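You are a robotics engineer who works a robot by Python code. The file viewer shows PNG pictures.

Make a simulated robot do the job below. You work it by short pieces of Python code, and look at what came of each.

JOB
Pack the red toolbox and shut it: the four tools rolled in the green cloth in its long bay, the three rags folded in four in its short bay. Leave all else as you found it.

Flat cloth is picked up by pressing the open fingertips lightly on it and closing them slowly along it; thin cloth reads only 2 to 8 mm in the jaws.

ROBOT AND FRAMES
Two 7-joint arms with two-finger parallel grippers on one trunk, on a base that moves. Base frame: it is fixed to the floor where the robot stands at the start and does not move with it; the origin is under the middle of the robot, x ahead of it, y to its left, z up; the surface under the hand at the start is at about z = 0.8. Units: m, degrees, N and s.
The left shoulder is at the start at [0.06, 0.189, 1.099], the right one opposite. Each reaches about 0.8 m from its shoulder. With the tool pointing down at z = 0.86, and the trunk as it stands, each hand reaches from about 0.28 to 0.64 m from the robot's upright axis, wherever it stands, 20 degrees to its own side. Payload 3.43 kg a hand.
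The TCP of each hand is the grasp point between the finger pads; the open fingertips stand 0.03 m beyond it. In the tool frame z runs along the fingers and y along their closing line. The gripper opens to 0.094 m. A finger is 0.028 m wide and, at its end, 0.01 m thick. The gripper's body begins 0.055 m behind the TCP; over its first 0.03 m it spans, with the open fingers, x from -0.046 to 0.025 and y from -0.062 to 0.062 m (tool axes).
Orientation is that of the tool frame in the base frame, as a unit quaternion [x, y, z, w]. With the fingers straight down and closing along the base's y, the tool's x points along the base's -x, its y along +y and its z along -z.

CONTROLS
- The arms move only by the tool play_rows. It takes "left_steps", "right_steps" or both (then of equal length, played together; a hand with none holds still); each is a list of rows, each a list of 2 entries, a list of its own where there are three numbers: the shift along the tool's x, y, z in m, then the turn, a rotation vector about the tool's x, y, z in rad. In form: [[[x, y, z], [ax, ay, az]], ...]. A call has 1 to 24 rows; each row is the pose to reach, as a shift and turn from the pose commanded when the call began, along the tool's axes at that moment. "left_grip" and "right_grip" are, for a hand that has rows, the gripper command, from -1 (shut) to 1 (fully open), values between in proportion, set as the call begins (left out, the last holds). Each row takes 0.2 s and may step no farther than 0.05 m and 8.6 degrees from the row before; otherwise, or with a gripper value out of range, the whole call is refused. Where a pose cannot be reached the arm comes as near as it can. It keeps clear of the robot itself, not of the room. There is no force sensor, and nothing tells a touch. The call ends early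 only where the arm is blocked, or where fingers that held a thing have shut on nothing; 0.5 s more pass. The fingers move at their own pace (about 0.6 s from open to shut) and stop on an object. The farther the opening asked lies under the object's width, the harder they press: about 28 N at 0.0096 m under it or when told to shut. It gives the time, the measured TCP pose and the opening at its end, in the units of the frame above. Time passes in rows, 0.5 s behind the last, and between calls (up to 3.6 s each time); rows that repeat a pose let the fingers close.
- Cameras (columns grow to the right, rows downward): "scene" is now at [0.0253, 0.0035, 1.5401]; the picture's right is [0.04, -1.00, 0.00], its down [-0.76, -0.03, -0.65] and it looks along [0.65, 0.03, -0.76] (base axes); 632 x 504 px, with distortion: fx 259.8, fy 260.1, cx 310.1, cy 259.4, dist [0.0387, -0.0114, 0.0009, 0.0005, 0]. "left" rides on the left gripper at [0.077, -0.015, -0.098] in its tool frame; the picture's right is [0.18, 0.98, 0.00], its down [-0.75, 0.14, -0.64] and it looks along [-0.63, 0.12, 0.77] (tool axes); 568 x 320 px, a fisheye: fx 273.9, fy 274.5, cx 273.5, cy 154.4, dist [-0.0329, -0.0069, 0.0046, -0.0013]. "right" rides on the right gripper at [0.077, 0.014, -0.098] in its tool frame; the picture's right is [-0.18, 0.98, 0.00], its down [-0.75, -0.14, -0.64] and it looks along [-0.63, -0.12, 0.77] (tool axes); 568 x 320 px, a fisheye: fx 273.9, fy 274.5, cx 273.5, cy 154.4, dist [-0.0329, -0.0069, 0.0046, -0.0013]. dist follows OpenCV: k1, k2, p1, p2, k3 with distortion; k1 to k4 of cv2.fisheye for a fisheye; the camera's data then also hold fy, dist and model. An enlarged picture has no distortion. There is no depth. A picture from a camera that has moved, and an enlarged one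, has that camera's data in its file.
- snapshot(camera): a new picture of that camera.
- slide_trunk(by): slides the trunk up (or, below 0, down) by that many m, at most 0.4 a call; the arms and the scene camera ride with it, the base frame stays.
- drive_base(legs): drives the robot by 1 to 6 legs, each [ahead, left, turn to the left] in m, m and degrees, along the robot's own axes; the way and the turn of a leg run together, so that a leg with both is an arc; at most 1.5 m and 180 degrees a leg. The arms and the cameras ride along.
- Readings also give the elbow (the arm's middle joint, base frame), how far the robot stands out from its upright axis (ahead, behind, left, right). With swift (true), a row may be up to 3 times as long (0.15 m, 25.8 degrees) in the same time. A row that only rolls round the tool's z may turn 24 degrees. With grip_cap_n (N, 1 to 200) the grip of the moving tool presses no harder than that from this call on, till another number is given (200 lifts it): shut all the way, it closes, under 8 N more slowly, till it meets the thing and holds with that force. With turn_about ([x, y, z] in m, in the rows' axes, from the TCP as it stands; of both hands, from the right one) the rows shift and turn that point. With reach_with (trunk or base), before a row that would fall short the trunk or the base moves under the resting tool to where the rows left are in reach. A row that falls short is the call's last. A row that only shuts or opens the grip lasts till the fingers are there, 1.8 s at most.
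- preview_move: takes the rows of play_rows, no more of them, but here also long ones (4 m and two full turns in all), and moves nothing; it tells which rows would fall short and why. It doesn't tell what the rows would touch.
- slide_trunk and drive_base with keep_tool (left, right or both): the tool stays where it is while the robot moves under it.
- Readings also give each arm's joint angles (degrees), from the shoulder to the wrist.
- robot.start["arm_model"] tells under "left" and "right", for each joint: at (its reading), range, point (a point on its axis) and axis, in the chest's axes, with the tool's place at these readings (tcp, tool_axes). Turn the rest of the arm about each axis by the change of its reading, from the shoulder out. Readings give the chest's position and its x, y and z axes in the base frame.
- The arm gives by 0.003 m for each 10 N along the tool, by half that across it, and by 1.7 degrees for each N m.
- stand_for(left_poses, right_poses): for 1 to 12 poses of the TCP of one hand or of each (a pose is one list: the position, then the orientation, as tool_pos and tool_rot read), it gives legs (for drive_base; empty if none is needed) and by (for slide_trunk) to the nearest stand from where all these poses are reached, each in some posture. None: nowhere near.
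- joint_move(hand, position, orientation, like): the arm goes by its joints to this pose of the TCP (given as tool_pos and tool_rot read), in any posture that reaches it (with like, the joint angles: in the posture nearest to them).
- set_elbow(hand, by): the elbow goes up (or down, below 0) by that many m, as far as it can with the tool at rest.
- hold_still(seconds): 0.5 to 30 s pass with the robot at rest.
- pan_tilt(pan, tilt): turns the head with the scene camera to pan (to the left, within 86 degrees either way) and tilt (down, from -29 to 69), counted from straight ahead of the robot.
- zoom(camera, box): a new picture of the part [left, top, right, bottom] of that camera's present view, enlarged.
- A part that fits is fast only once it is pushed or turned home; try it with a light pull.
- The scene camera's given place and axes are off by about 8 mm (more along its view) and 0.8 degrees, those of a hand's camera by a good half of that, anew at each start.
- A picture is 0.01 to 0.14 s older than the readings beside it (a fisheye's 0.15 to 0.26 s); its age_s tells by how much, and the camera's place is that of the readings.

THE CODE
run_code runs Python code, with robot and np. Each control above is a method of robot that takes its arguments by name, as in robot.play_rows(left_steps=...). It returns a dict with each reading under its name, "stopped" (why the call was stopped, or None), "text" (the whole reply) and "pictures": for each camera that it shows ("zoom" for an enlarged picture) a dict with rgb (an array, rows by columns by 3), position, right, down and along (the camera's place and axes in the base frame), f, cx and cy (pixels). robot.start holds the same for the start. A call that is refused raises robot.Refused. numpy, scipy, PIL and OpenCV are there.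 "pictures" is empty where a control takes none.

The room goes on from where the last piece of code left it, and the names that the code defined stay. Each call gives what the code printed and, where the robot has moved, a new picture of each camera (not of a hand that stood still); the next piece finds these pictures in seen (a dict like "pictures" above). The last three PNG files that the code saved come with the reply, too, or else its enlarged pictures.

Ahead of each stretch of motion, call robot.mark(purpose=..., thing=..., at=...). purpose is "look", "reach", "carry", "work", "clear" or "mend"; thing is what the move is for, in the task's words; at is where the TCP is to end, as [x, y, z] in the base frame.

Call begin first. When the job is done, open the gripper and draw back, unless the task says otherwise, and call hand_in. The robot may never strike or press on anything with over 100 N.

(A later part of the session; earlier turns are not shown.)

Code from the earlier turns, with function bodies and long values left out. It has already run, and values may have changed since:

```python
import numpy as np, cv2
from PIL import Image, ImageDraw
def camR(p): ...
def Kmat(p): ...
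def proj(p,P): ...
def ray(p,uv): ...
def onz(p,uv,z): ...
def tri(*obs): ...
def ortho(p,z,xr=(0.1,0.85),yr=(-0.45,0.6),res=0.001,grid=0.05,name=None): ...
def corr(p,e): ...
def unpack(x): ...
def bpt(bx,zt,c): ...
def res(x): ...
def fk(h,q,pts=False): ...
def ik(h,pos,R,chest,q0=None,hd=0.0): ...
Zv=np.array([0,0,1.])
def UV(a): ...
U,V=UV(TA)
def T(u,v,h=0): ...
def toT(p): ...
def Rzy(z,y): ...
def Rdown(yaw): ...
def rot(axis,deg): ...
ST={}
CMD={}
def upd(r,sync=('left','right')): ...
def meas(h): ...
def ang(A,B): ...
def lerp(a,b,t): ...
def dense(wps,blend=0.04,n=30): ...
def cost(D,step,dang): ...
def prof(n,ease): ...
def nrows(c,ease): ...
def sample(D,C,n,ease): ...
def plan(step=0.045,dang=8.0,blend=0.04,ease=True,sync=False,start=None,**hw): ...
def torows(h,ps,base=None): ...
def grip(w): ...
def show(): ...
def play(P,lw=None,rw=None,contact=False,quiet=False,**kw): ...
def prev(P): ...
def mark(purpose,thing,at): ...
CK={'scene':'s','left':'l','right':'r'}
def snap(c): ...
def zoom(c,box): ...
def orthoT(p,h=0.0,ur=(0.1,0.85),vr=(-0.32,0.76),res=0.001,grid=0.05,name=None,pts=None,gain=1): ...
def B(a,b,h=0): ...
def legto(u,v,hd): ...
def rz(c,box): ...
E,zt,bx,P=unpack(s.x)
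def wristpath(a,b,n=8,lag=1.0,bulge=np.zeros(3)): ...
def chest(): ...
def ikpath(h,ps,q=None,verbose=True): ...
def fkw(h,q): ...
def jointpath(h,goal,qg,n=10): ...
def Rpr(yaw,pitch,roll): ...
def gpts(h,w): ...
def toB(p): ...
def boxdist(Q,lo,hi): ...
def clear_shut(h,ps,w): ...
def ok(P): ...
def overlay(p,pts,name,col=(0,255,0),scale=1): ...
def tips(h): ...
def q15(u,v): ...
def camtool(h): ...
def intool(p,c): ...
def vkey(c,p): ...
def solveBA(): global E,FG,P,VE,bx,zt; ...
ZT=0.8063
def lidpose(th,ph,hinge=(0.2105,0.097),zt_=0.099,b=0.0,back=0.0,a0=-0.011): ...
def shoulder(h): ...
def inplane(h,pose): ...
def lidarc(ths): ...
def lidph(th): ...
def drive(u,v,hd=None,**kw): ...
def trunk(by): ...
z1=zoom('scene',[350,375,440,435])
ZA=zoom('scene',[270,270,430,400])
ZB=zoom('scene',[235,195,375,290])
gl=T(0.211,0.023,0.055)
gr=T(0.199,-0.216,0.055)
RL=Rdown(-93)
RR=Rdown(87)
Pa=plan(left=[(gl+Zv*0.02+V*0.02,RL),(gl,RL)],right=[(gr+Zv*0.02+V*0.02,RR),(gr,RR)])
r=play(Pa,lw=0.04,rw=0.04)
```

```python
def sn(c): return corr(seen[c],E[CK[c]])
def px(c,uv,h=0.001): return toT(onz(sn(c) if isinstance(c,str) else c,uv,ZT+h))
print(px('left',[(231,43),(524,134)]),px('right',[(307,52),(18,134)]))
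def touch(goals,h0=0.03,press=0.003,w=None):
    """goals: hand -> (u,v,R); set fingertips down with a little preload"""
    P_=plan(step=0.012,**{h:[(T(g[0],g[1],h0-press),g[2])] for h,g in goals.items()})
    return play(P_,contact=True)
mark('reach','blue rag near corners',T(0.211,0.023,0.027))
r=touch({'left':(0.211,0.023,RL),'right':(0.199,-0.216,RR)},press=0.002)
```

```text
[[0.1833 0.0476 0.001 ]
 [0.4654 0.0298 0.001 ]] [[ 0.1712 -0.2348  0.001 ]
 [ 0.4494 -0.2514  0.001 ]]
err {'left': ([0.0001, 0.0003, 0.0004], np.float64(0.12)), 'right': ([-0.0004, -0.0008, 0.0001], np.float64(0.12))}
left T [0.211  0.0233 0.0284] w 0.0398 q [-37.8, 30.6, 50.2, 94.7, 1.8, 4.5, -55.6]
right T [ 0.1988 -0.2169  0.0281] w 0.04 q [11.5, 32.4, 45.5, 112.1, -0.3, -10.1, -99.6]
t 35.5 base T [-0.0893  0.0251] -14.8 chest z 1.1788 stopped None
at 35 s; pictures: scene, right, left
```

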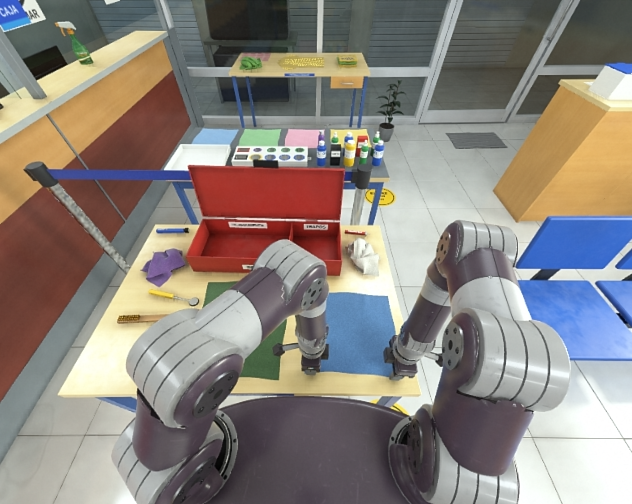

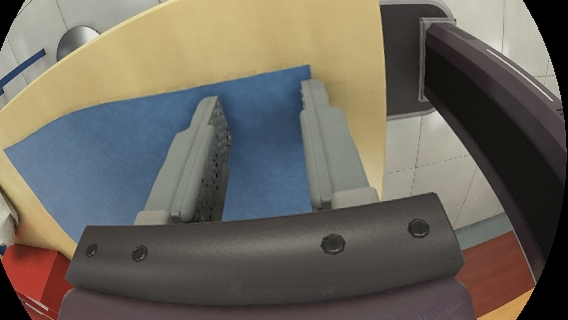

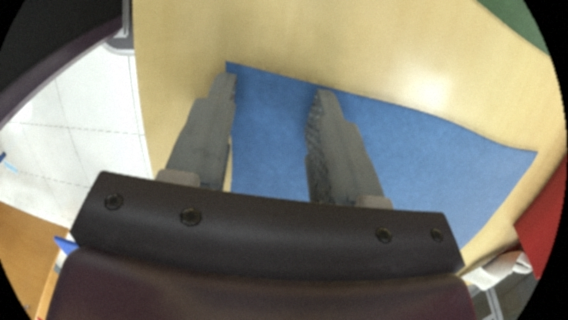

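```python
def nudge(d,hands=('left','right'),n=1,**kw):
    return play({h:[(CMD[h][0]+np.array(d if not isinstance(d,dict) else d[h])*(i+1)/n,CMD[h][1]) for i in range(n)] for h in hands},contact=True,**kw)
r=nudge(-Zv*0.0025)
```

```text
err {'left': ([0.0001, 0.0002, 0.0027], np.float64(0.12)), 'right': ([-0.0001, -0.0004, 0.0022], np.float64(0.17))}
left T [0.211  0.0232 0.0282] w 0.0398 q [-37.8, 30.8, 50.0, 94.6, 1.2, 4.4, -54.8]
right T [ 0.199  -0.2164  0.0277] w 0.04 q [11.3, 32.6, 45.6, 111.9, 0.1, -10.2, -99.9]
t 36.0 base T [-0.0893  0.0252] -14.8 chest z 1.1792 stopped None
at 36 s; pictures: scene
```

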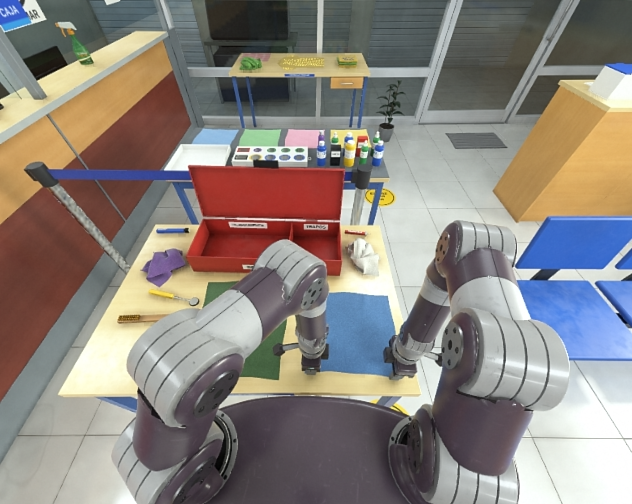

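```python
mark('work','blue rag near corners',CMD['left'][0])
r=nudge(Zv*0.0008,n=1,lw=0,rw=0,grip_cap_n=7.5)
a=zoom('right',[180,20,380,200]); b=zoom('left',[170,20,370,200])
```

```text
err {'left': ([0.0006, -0.0008, 0.002], np.float64(0.2)), 'right': ([0.0005, -0.0003, 0.0016], np.float64(0.38))}
left T [0.2117 0.0223 0.0283] w 0.003 q [-38.0, 27.8, 55.1, 90.8, -1.1, 6.2, -52.6]
right T [ 0.1996 -0.2162  0.0279] w 0.003 q [11.1, 33.9, 43.4, 113.1, 1.4, -10.2, -100.8]
t 38.8 base T [-0.0893  0.0251] -14.8 chest z 1.1791 stopped None
at 39 s; pictures: scene, right, left, 123_zoom.png, 124_zoom.png
```

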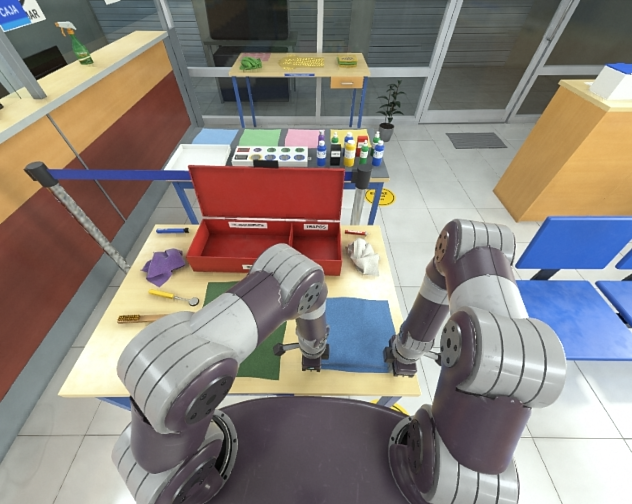

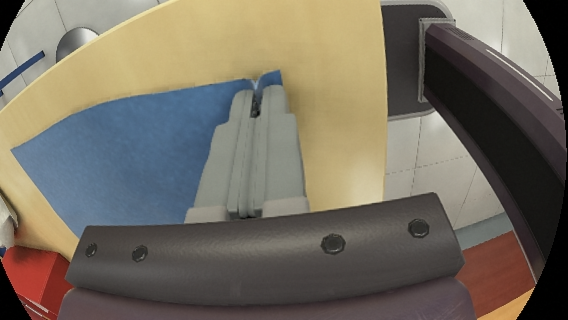

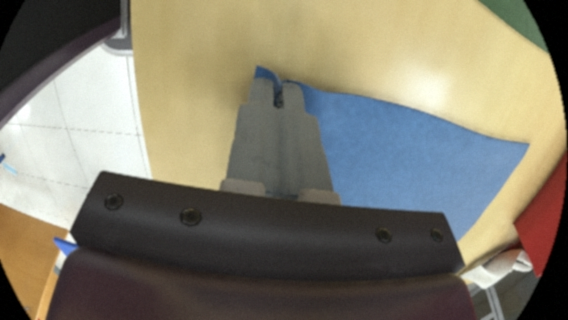

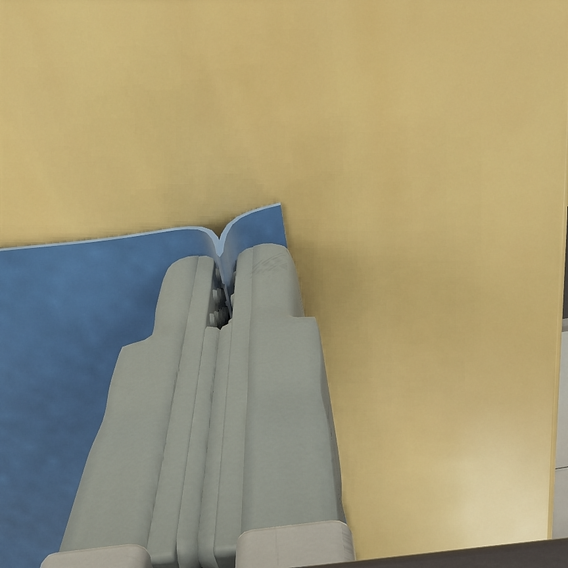

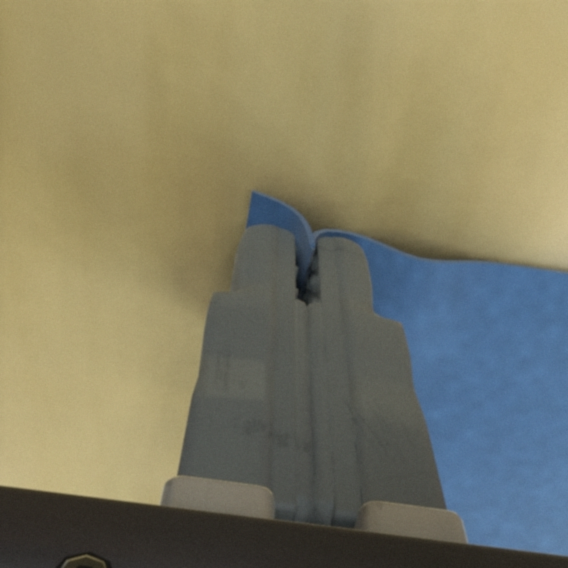

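```python
FL=px('left',(529,144)); FR=px('right',(11,149)); print(FL,FR)
def arc(h,p1,height,n=12,R1=None,endh=0.018):
    p0,R0=CMD[h]; R1=R0 if R1 is None else R1; out=[]
    for t in np.linspace(0,1,n+1)[1:]:
        a=np.pi*t; s=(1-np.cos(a))/2; s=0.65*s+0.35*t
        p=p0+(p1-p0)*s; p[2]=p0[2]+(p1[2]-p0[2])*t+height*np.sin(a)**0.9
        out.append((p,lerp((p0,R0),(p0,R1),s)[1]))
    return out
D=np.array([0.283,-0.0165]); D/=np.linalg.norm(D); N=np.array([-D[1],D[0]])
eL=FL[:2]-D*0.048-N*0.021; eR=FR[:2]-D*0.048+N*0.019
print(eL,eR,np.linalg.norm(eL-eR),np.linalg.norm(CMD['left'][0]-CMD['right'][0]))
Pa=plan(left=arc('left',T(*eL,0.048),0.07),right=arc('right',T(*eR,0.048),0.07),step=0.022,blend=0.01,sync=True)
print(len(Pa['left']),ok(Pa))
mark('work','blue rag first fold',T(*eL,0.048)); r=play(Pa,lw=0,rw=0,grip_cap_n=20)
```

```text
[0.4414 0.0315 0.001 ] [ 0.4284 -0.2493  0.001 ]
[0.3922 0.0133] [ 0.3815 -0.2276] 0.24109668189320294 0.23930106560565081
13 True
err {'left': ([0.0012, -0.0009, -0.0001], np.float64(0.17)), 'right': ([0.0012, -0.0005, -0.0007], np.float64(0.2))}
left T [0.3936 0.0127 0.0479] w 0.0025 q [-24.4, 48.9, 34.2, 63.7, 0.0, 32.9, -67.1]
right T [ 0.3829 -0.2277  0.0473] w 0.0025 q [7.3, 49.1, 23.5, 85.1, -0.2, 22.3, -95.4]
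t 41.9 base T [-0.0893  0.0251] -14.8 chest z 1.1791 stopped None
at 42 s; pictures: scene, right, left
```

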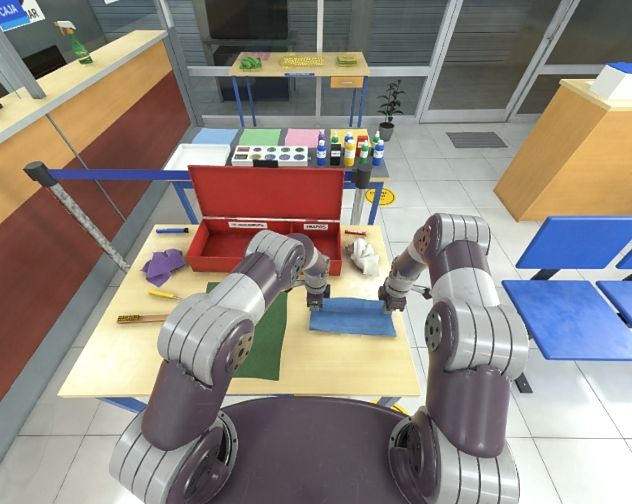

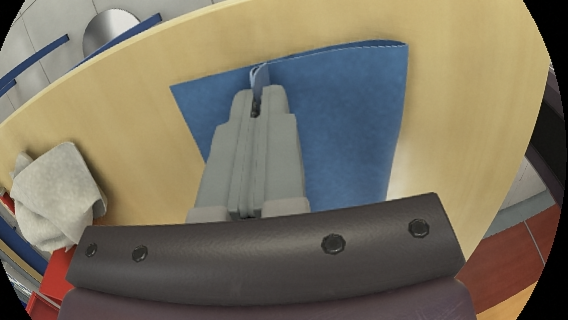

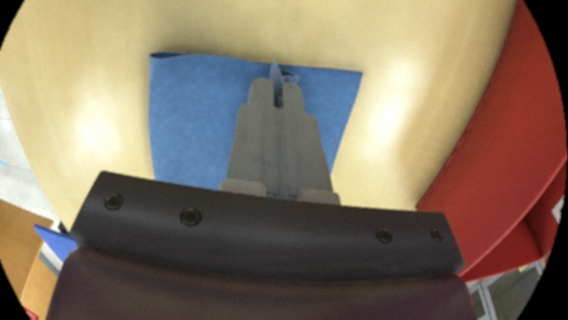

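```python
a=zoom('right',[160,10,420,200]); b=zoom('left',[140,10,380,200]); c=zoom('scene',[290,275,410,350])
print(px('left',[(362,72),(150,55)],0.002),px('right',[(170,86),(409,44)],0.002))
orthoT(c,ur=(0.25,0.52),vr=(-0.3,0.1),res=0.0005,name='o1.png')
Image.fromarray(a['rgb']).save('o2.png'); Image.fromarray(b['rgb']).save('o3.png')
```

```text
[[0.4428 0.0337 0.002 ]
 [0.318  0.0302 0.002 ]] [[ 0.4346 -0.2491  0.002 ]
 [ 0.2963 -0.2449  0.002 ]]
at 42 s; pictures: o1.png, o2.png, o3.png
```

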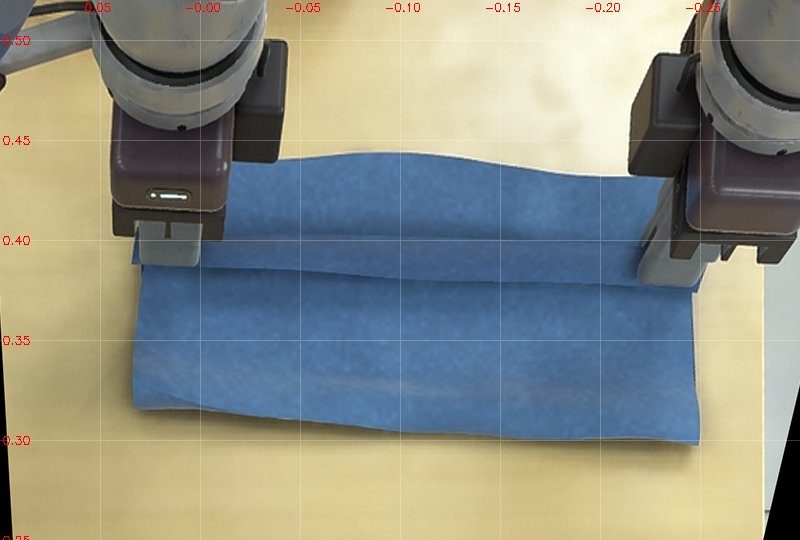

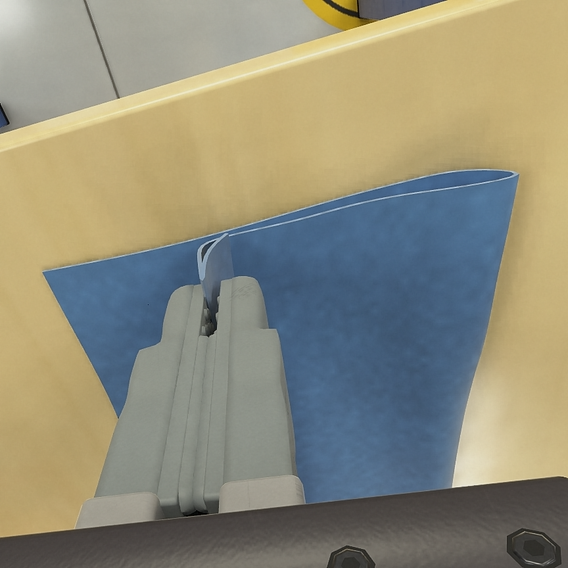

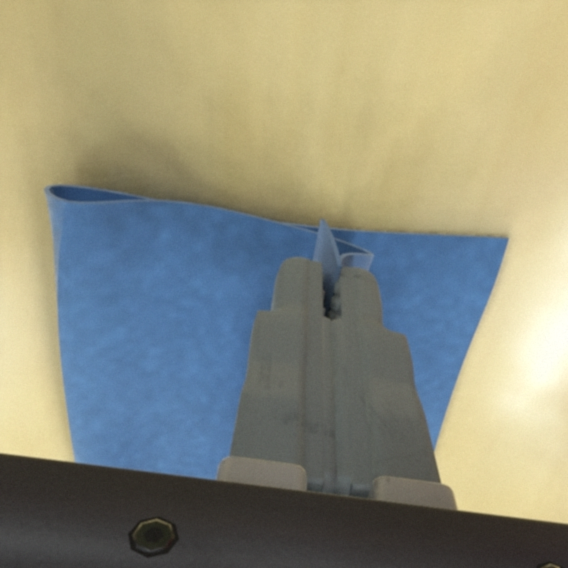

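```python
Dw=U*D[0]+V*D[1]
r=nudge({'left':Dw*0.014-Zv*0.004,'right':Dw*0.005-Zv*0.004},n=2,quiet=True)
mark('clear','blue rag',CMD['left'][0]+Dw*0.04+Zv*0.07)
Pa=plan(step=0.018,blend=0.02,**{h:[(CMD[h][0]+Dw*0.004,CMD[h][1]),(CMD[h][0]+Dw*0.035+Zv*0.004,CMD[h][1]),(CMD[h][0]+Dw*0.04+Zv*0.05,CMD[h][1])] for h in('left','right')})
Pa={h:[CMD[h]]*2+v for h,v in Pa.items()}
r=play(Pa,lw=0.03,rw=0.03)
c=zoom('scene',[290,275,410,350]); orthoT(c,ur=(0.25,0.52),vr=(-0.3,0.1),res=0.0005,name='o1.png');
```

```text
err {'left': ([-0.0007, 0.0008, 0.0004], np.float64(0.23)), 'right': ([-0.0008, 0.0001, -0.0002], np.float64(0.0))}
left T [0.4467 0.0101 0.0943] w 0.0297 q [-22.1, 53.4, 25.5, 55.3, -0.1, 45.7, -69.4]
right T [ 0.427  -0.2305  0.0931] w 0.0297 q [6.8, 49.6, 17.7, 78.7, 0.0, 34.1, -95.1]
t 45.0 base T [-0.0893  0.0251] -14.8 chest z 1.1791 stopped None
at 45 s; pictures: scene, right, left, o1.png
```

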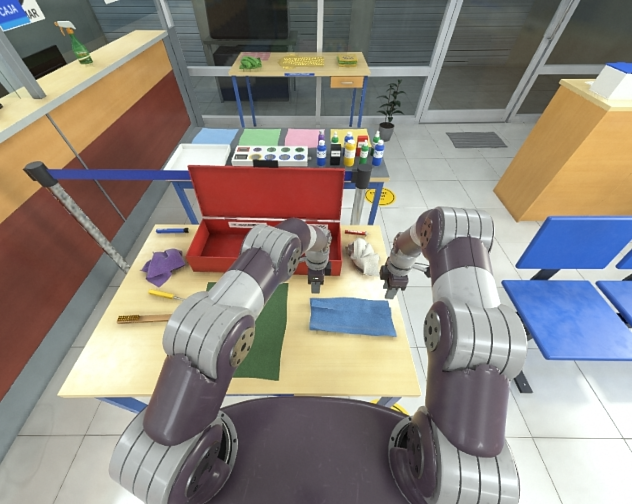

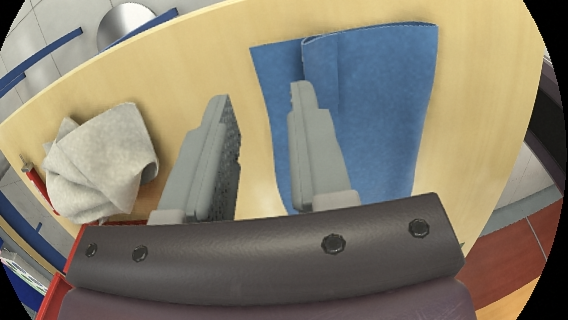

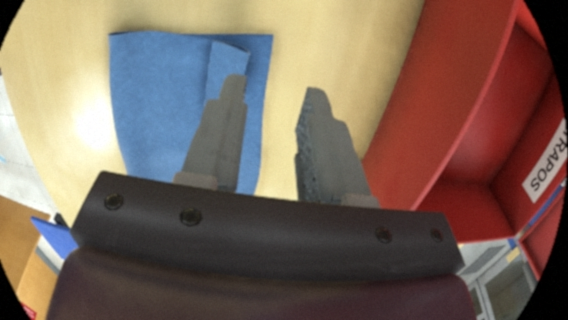

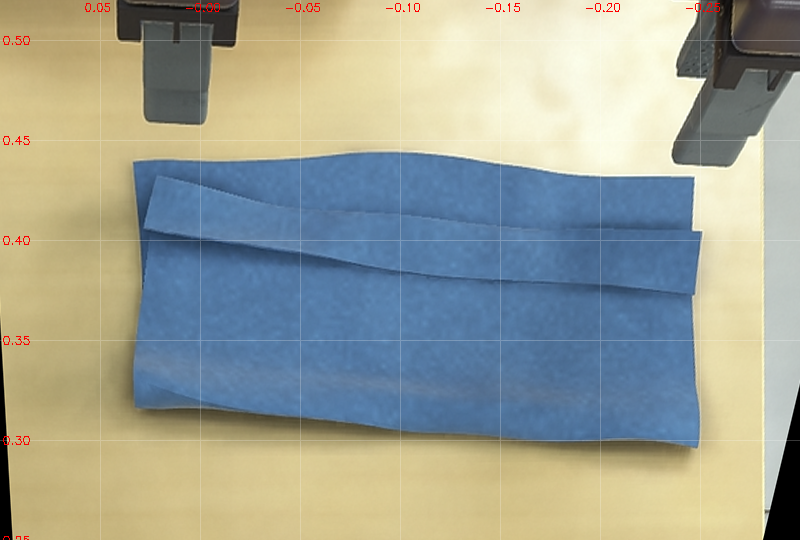

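```python
a=zoom('right',[245,10,365,110]); b=zoom('left',[180,10,290,110]); c=zoom('scene',[300,285,405,345])
```

```text
at 45 s; pictures: 136_zoom.png, 137_zoom.png, 138_zoom.png
```

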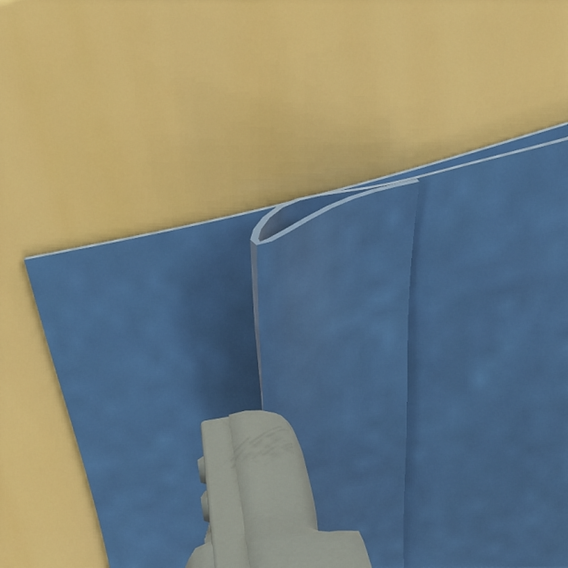

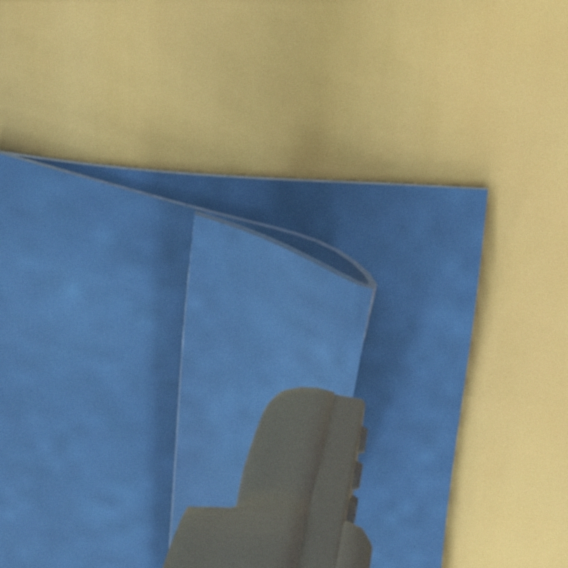

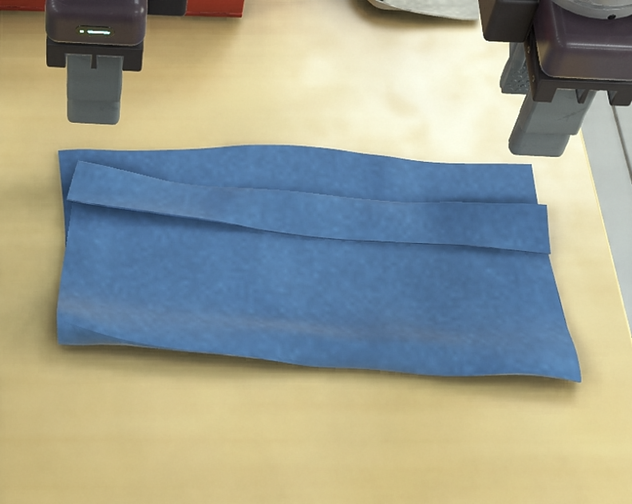

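```python
print(px(a,[(418,181),(408,400),(255,243),(25,258)],0.004),px(b,[(193,212),(180,400),(375,287),(487,188)],0.004))
gl=T(0.397,0.006,0.030); gr=T(0.371,-0.229,0.030)
Pa=plan(left=[(gl+Zv*0.025,RL),(gl,RL)],right=[(gr+Zv*0.025,RR),(gr,RR)],step=0.02,blend=0.015)
mark('mend','blue rag hem',gl); r=play(Pa,lw=0.013,rw=0.013,contact=True)
```

```text
[[ 0.3732 -0.2449  0.004 ]
 [ 0.3774 -0.2101  0.004 ]
 [ 0.3987 -0.2418  0.004 ]
 [ 0.4343 -0.2481  0.004 ]] [[ 0.4008  0.0244  0.004 ]
 [ 0.3982 -0.0052  0.004 ]
 [ 0.4283  0.0171  0.004 ]
 [ 0.4435  0.0335  0.004 ]]
err {'left': ([0.0002, -0.0005, 0.0013], np.float64(0.12)), 'right': ([-0.0007, -0.0001, 0.0014], np.float64(0.43))}
left T [0.3973 0.0055 0.0313] w 0.0129 q [-25.1, 53.4, 32.7, 60.4, -0.2, 33.3, -66.3]
right T [ 0.3704 -0.2292  0.0314] w 0.0122 q [7.8, 49.7, 25.8, 85.6, 0.3, 18.4, -96.4]
t 46.6 base T [-0.0893  0.0251] -14.8 chest z 1.1789 stopped None
at 47 s; pictures: scene, right, left
```

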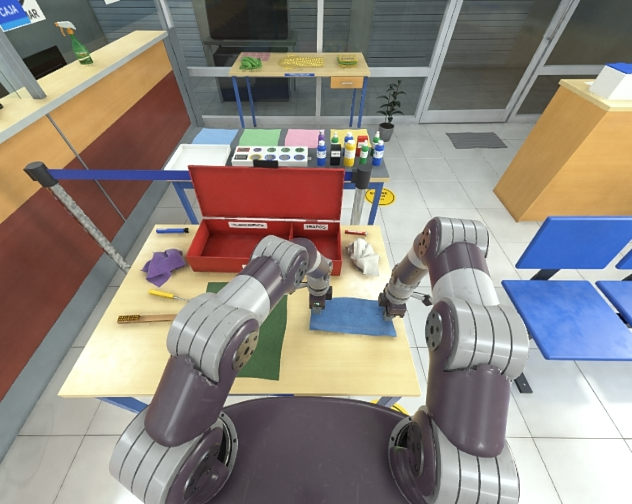

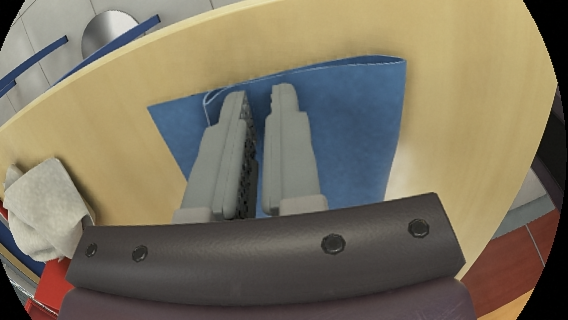

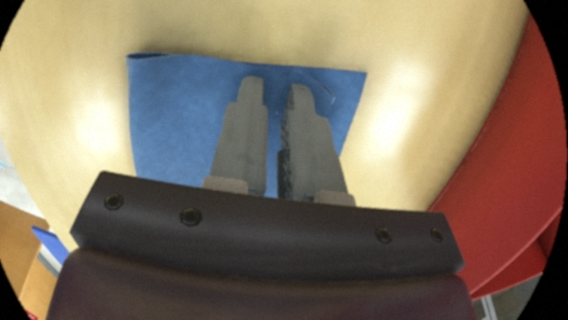

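```python
r=nudge(Dw*0.016,n=2,lw=0.045,rw=0.045)
a=zoom('right',[130,30,330,170]); b=zoom('left',[200,30,400,170]);
c=zoom('scene',[290,275,410,350]); orthoT(c,ur=(0.25,0.52),vr=(-0.3,0.1),res=0.0005,name='o1.png');Image.fromarray(a['rgb']).save('o2.png'); Image.fromarray(b['rgb']).save('o3.png')
```

```text
err {'left': ([-0.0011, -0.0004, 0.0015], np.float64(0.46)), 'right': ([-0.001, -0.0, 0.0015], np.float64(0.12))}
left T [0.412  0.0044 0.0315] w 0.0444 q [-24.3, 56.1, 30.6, 57.4, 0.3, 35.5, -67.5]
right T [ 0.386  -0.2302  0.0315] w 0.0451 q [7.6, 52.1, 23.9, 82.1, 0.0, 21.9, -96.0]
t 47.5 base T [-0.0893  0.0252] -14.8 chest z 1.1787 stopped None
at 47 s; pictures: scene, right, left, o1.png, o2.png, o3.png
```

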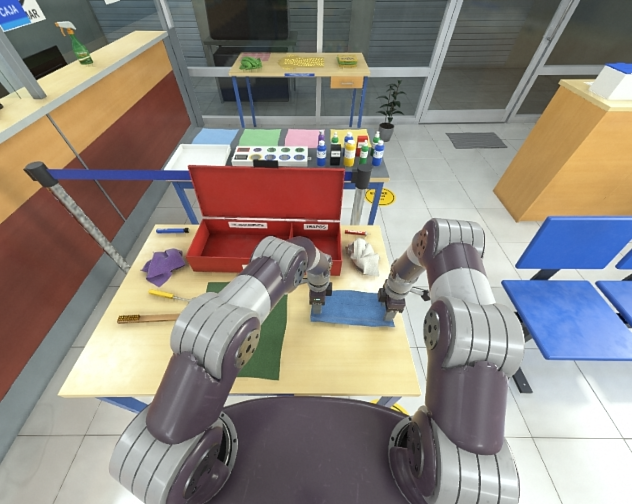

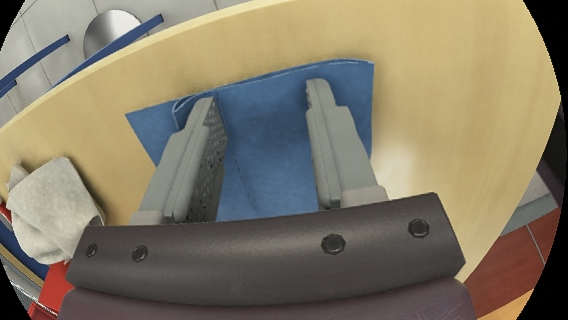

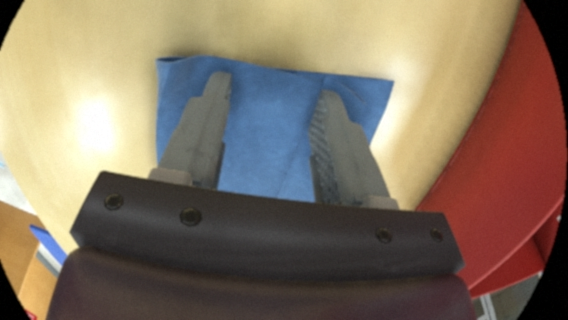

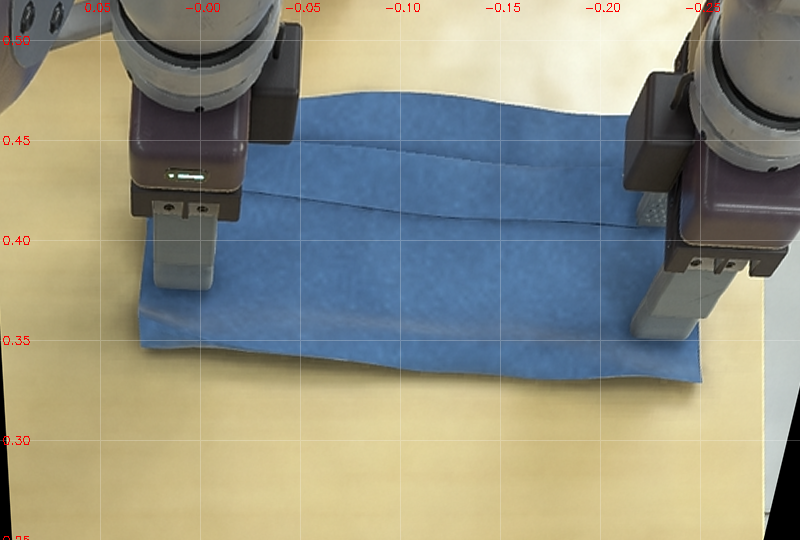

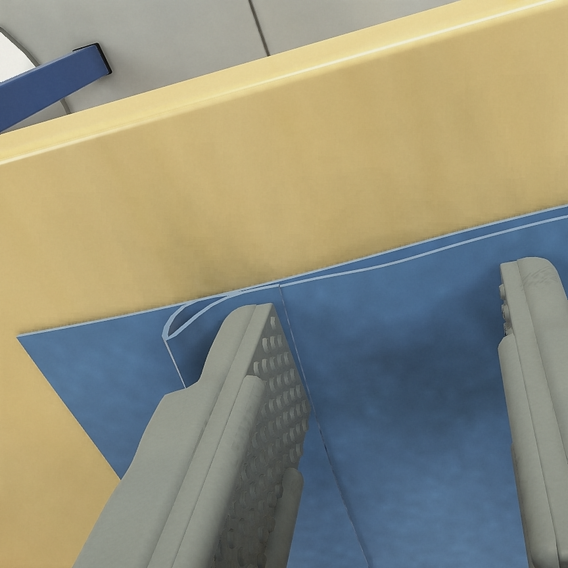

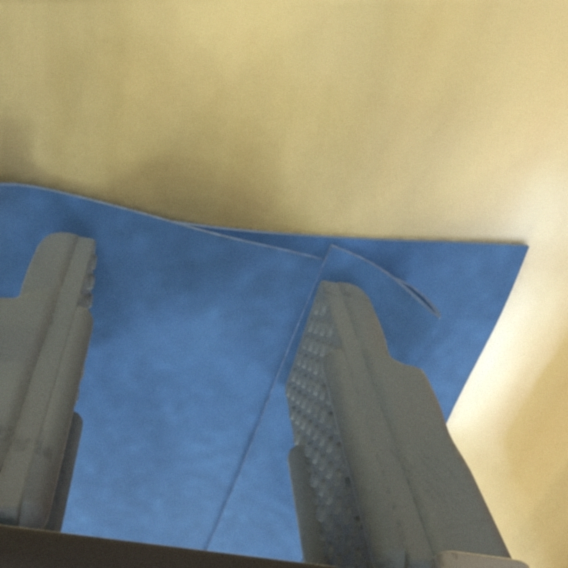

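```python
Nw=np.cross(Zv,Dw)
def tippose(tip,R): return (tip-R[:,2]*0.03,R)
def tipof(pose): return pose[0]+pose[1][:,2]*0.03
R0={'left':RL,'right':RR}; tp={h:tipof(CMD[h]) for h in R0}
Pa={h:[tippose(tp[h]-Zv*0.0015,rot(Nw,-2.0)@R0[h])] for h in R0}
r=play(Pa,contact=True)
Pa={h:[tippose(tp[h]-Zv*0.0015+Dw*d,rot(Nw,-t)@R0[h]) for d,t in((0.006,1.7),(0.0125,1.4))] for h in R0}
r=play(Pa,lw=0.07,rw=0.07,contact=True)
a=zoom('right',[100,30,330,170]); b=zoom('left',[200,30,430,170]);
c=zoom('scene',[290,265,410,340]); orthoT(c,ur=(0.28,0.55),vr=(-0.3,0.1),res=0.0005,name='o1.png');Image.fromarray(a['rgb']).save('o2.png'); Image.fromarray(b['rgb']).save('o3.png')
```

```text
err {'left': ([-0.0004, -0.0005, 0.0027], np.float64(0.16)), 'right': ([-0.0003, 0.0002, 0.0029], np.float64(0.53))}
left T [0.4117 0.0045 0.0312] w 0.0446 q [-24.6, 54.9, 31.7, 58.5, -1.0, 33.0, -66.1]
right T [ 0.3856 -0.2298  0.0314] w 0.0451 q [7.5, 50.9, 25.0, 83.5, -0.6, 18.3, -95.2]
t 48.0 base T [-0.0893  0.0251] -14.8 chest z 1.1791 stopped None
err {'left': ([-0.0003, -0.0007, 0.0025], np.float64(0.42)), 'right': ([-0.0018, 0.0001, 0.0027], np.float64(0.45))}
left T [0.4245 0.0037 0.031 ] w 0.0697 q [-23.9, 58.3, 28.9, 55.0, -0.7, 36.8, -67.0]
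right T [ 0.397  -0.231   0.0312] w 0.0704 q [7.4, 53.3, 23.1, 80.2, -0.2, 22.3, -95.5]
t 48.9 base T [-0.0893  0.0251] -14.8 chest z 1.1791 stopped None
at 49 s; pictures: scene, right, left, o1.png, o2.png, o3.png
```

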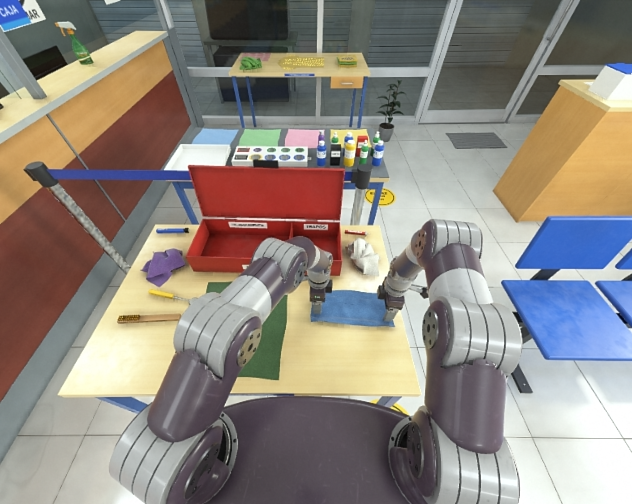

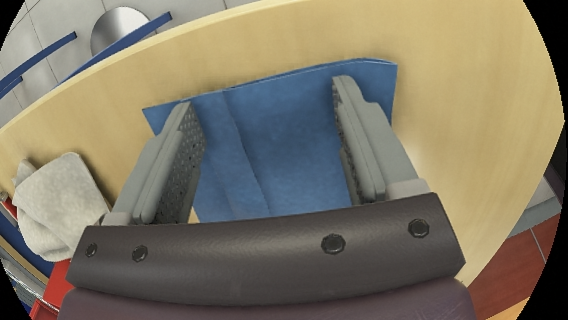

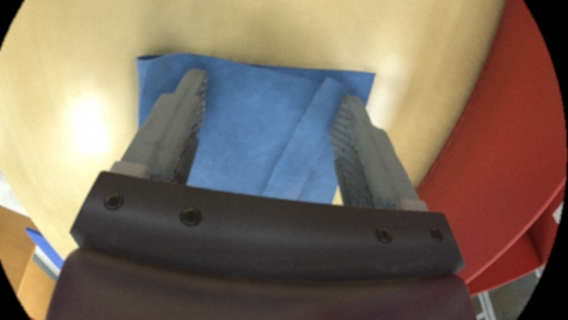

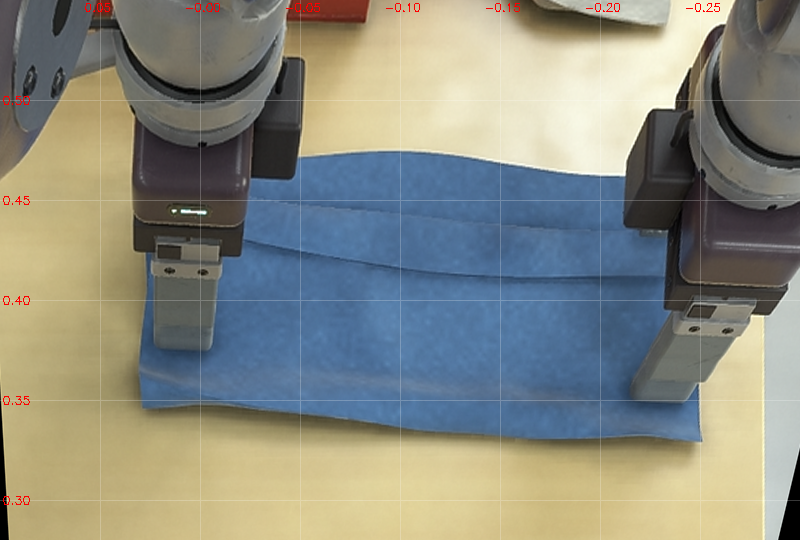

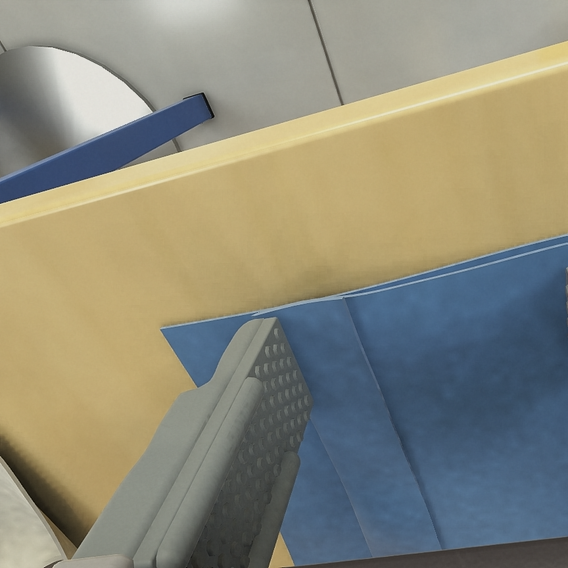

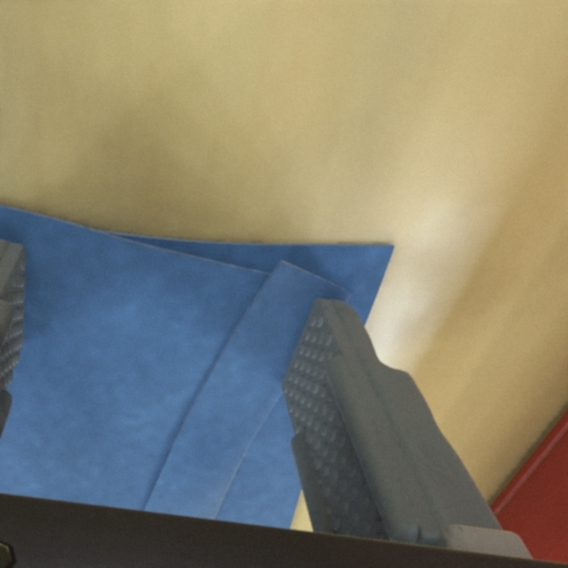

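```python
Pa={h:[tippose(tp[h]-Zv*0.0015+Dw*d,rot(Nw,-t)@R0[h]) for d,t in((0.019,1.2),(0.0245,1.1))] for h in R0}
r=play(Pa,lw=0.094,rw=0.094,contact=True)
a=zoom('right',[100,30,330,170]); b=zoom('left',[200,30,430,170]);
c=zoom('scene',[290,265,410,340]); orthoT(c,ur=(0.28,0.55),vr=(-0.3,0.1),res=0.0005,name='o1.png');Image.fromarray(a['rgb']).save('o2.png'); Image.fromarray(b['rgb']).save('o3.png')
```

```text
err {'left': ([-0.0011, -0.0002, 0.0019], np.float64(0.73)), 'right': ([-0.0014, 0.0002, 0.0028], np.float64(0.39))}
left T [0.4358 0.0033 0.0304] w 0.0941 q [-23.2, 61.3, 26.5, 51.9, 0.1, 39.6, -68.4]
right T [ 0.4094 -0.2314  0.0313] w 0.0941 q [7.2, 55.3, 21.6, 77.4, -0.3, 24.9, -95.2]
t 49.6 base T [-0.0893  0.0251] -14.8 chest z 1.1791 stopped None
at 50 s; pictures: scene, right, left, o1.png, o2.png, o3.png
```

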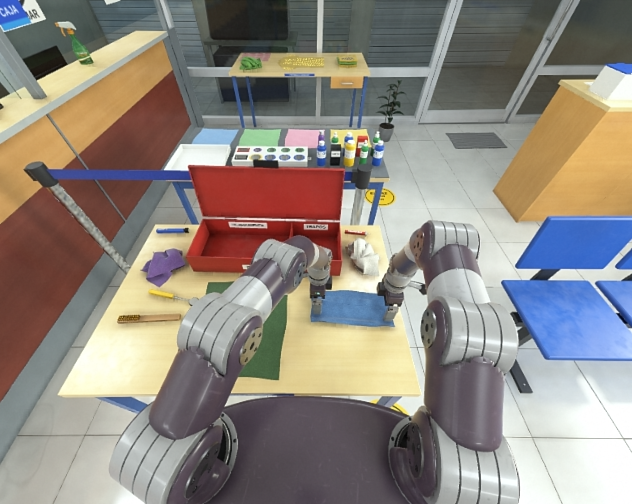

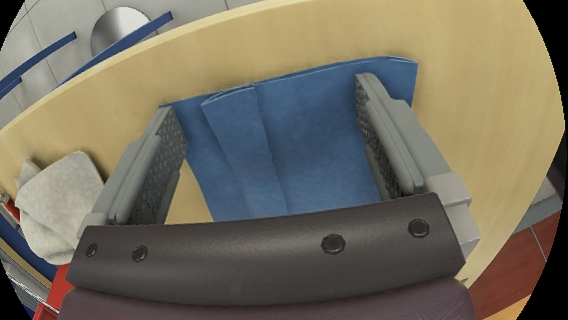

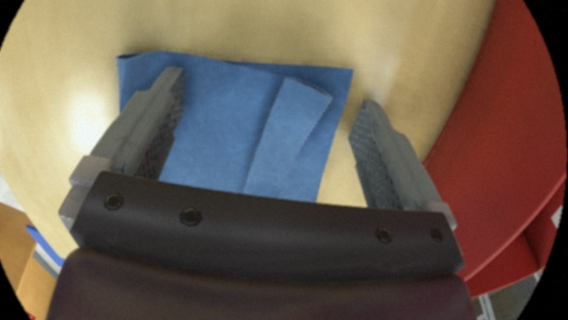

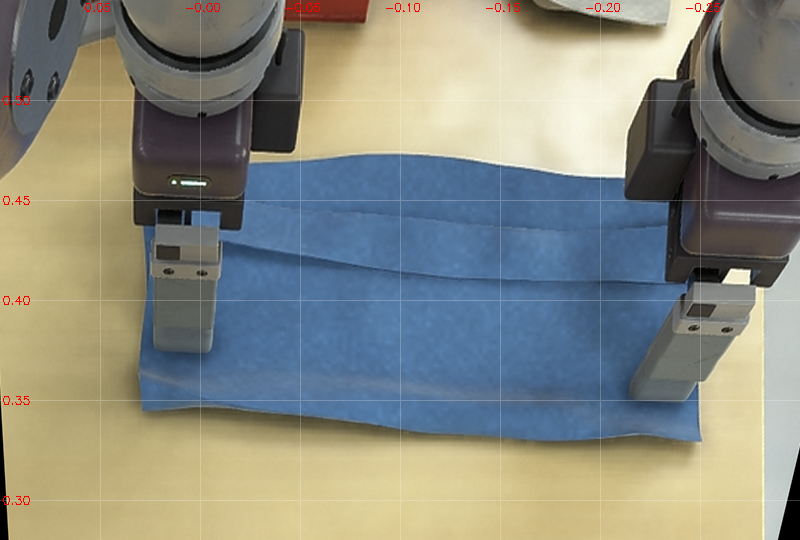

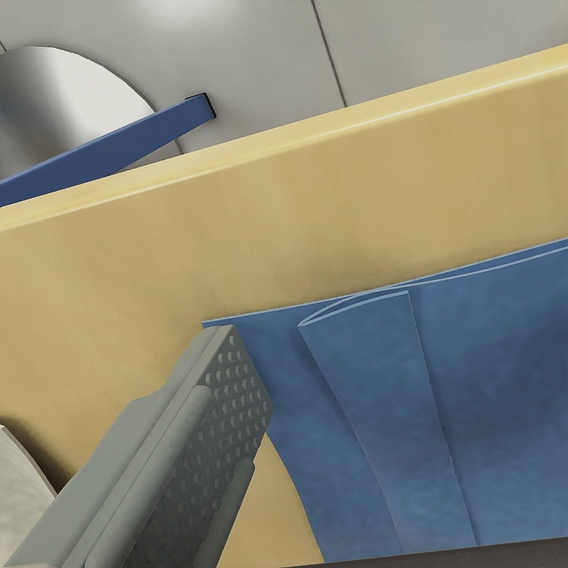

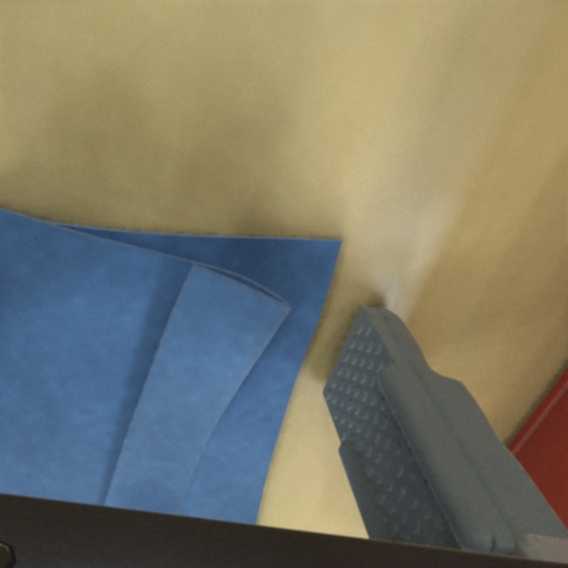

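```python
def neartip(h):
    p,R=meas(h); w=ST[h+'_width']; t=[toT(p+R@np.array([0,s*(w/2+0.003),0.03])) for s in(-1,1)]; return sorted(t,key=lambda x:x[0])
for h in R0: print(h,neartip(h))
Pa={h:[tippose(tp[h]-Zv*0.0012+Dw*d,rot(Nw,-1.1)@R0[h]) for d in(0.015,0.0,-0.012,-0.018)] for h in R0}
r=play(Pa,contact=True)
for h in R0: print(h,neartip(h))
```

```text
left [array([0.3861, 0.0056, 0.    ]), array([0.4861, 0.0005, 0.0008])]
right [array([ 0.3599, -0.2287,  0.0006]), array([ 0.4598, -0.2344,  0.002 ])]
err {'left': ([0.0009, -0.001, 0.0018], np.float64(0.43)), 'right': ([0.0004, -0.0002, 0.0022], np.float64(0.34))}
left T [0.3956 0.0053 0.0306] w 0.0934 q [-25.2, 52.4, 33.5, 61.5, -0.1, 31.5, -66.3]
right T [ 0.3689 -0.229   0.031 ] w 0.0936 q [7.7, 49.0, 26.6, 86.2, -0.6, 17.2, -95.5]
t 50.9 base T [-0.0892  0.0252] -14.8 chest z 1.179 stopped None
left [array([ 0.3464,  0.0077, -0.0001]), array([0.4456, 0.0026, 0.0013])]
right [array([ 0.3196, -0.2264,  0.0003]), array([ 0.419 , -0.2318,  0.0017])]
at 51 s; pictures: scene, right, left
```

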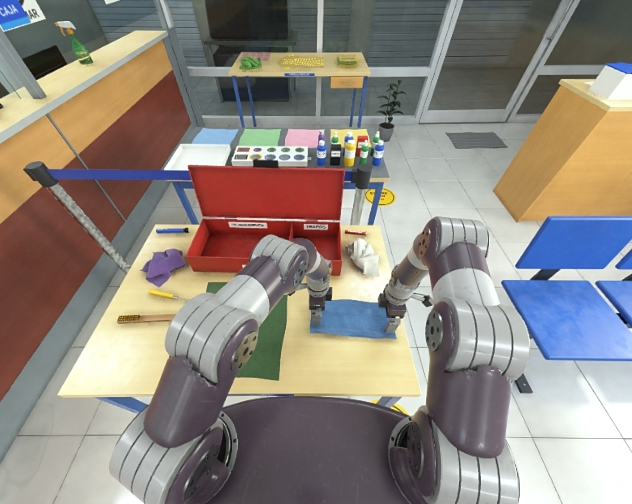

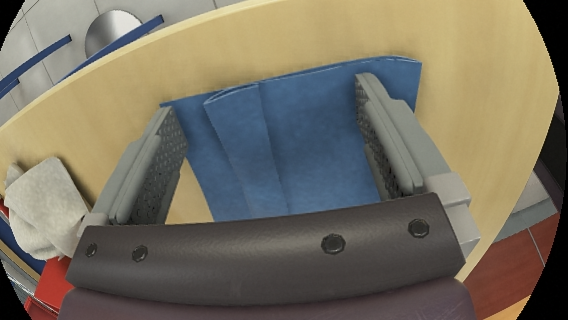

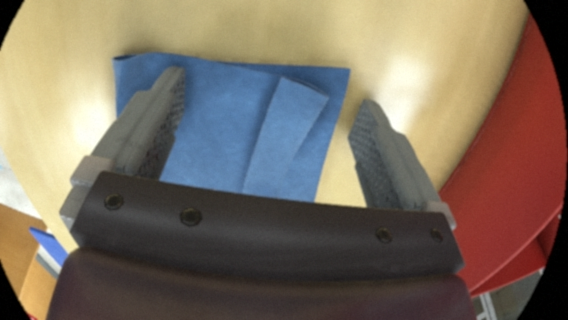

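```python
tp={h:tipof(meas(h)) for h in R0}; tp['left'][2]=ZT+0.0009; tp['right'][2]=ZT+0.0012
Pa={h:[tippose(tp[h]+Dw*d,rot(Nw,-0.3)@R0[h]) for d in(0,)] for h in R0}
r=play(Pa,contact=True)
for h in R0: print(h,neartip(h))
Pa={h:[tippose(tp[h]+Dw*d,rot(Nw,-0.3)@R0[h]) for d in(0.008,0.018,0.028,0.036,0.043)] for h in R0}
r=play(Pa,lw=0.06,rw=0.06,contact=True)
for h in R0: print(h,neartip(h))
a=zoom('right',[180,30,400,170]); b=zoom('left',[170,30,390,170]);
c=zoom('scene',[290,275,410,350]); orthoT(c,ur=(0.25,0.52),vr=(-0.3,0.1),res=0.0005,name='o1.png');Image.fromarray(a['rgb']).save('o2.png'); Image.fromarray(b['rgb']).save('o3.png')
```

```text
err {'left': ([-0.0004, -0.0003, -0.0004], np.float64(0.32)), 'right': ([-0.0004, -0.0003, 0.0001], np.float64(0.38))}
left T [0.3955 0.0048 0.0305] w 0.0936 q [-25.1, 53.0, 33.0, 61.1, 0.3, 32.7, -66.8]
right T [ 0.3688 -0.2295  0.0313] w 0.0941 q [7.7, 49.2, 26.3, 85.9, -0.8, 18.3, -95.2]
t 51.5 base T [-0.0893  0.0252] -14.8 chest z 1.1788 stopped None
left [array([0.3458, 0.0074, 0.0004]), array([0.4453, 0.002 , 0.0006])]
right [array([ 0.3189, -0.2269,  0.0011]), array([ 0.4189, -0.2325,  0.0015])]
err {'left': ([0.0001, -0.0008, 0.0001], np.float64(0.22)), 'right': ([-0.0006, -0.0004, 0.0005], np.float64(0.3))}
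left T [0.439 0.002 0.031] w 0.0575 q [-23.3, 62.1, 25.7, 51.2, 0.0, 40.7, -68.4]
right T [ 0.4115 -0.2322  0.0317] w 0.06 q [7.4, 55.3, 21.6, 76.9, 0.1, 25.6, -95.8]
t 53.0 base T [-0.0892  0.0252] -14.8 chest z 1.1789 stopped None
left [array([0.4074, 0.0036, 0.0009]), array([0.4708, 0.0001, 0.0011])]
right [array([ 0.3789, -0.2304,  0.0014]), array([ 0.4448, -0.234 ,  0.002 ])]
at 53 s; pictures: scene, right, left, o1.png, o2.png, o3.png
```

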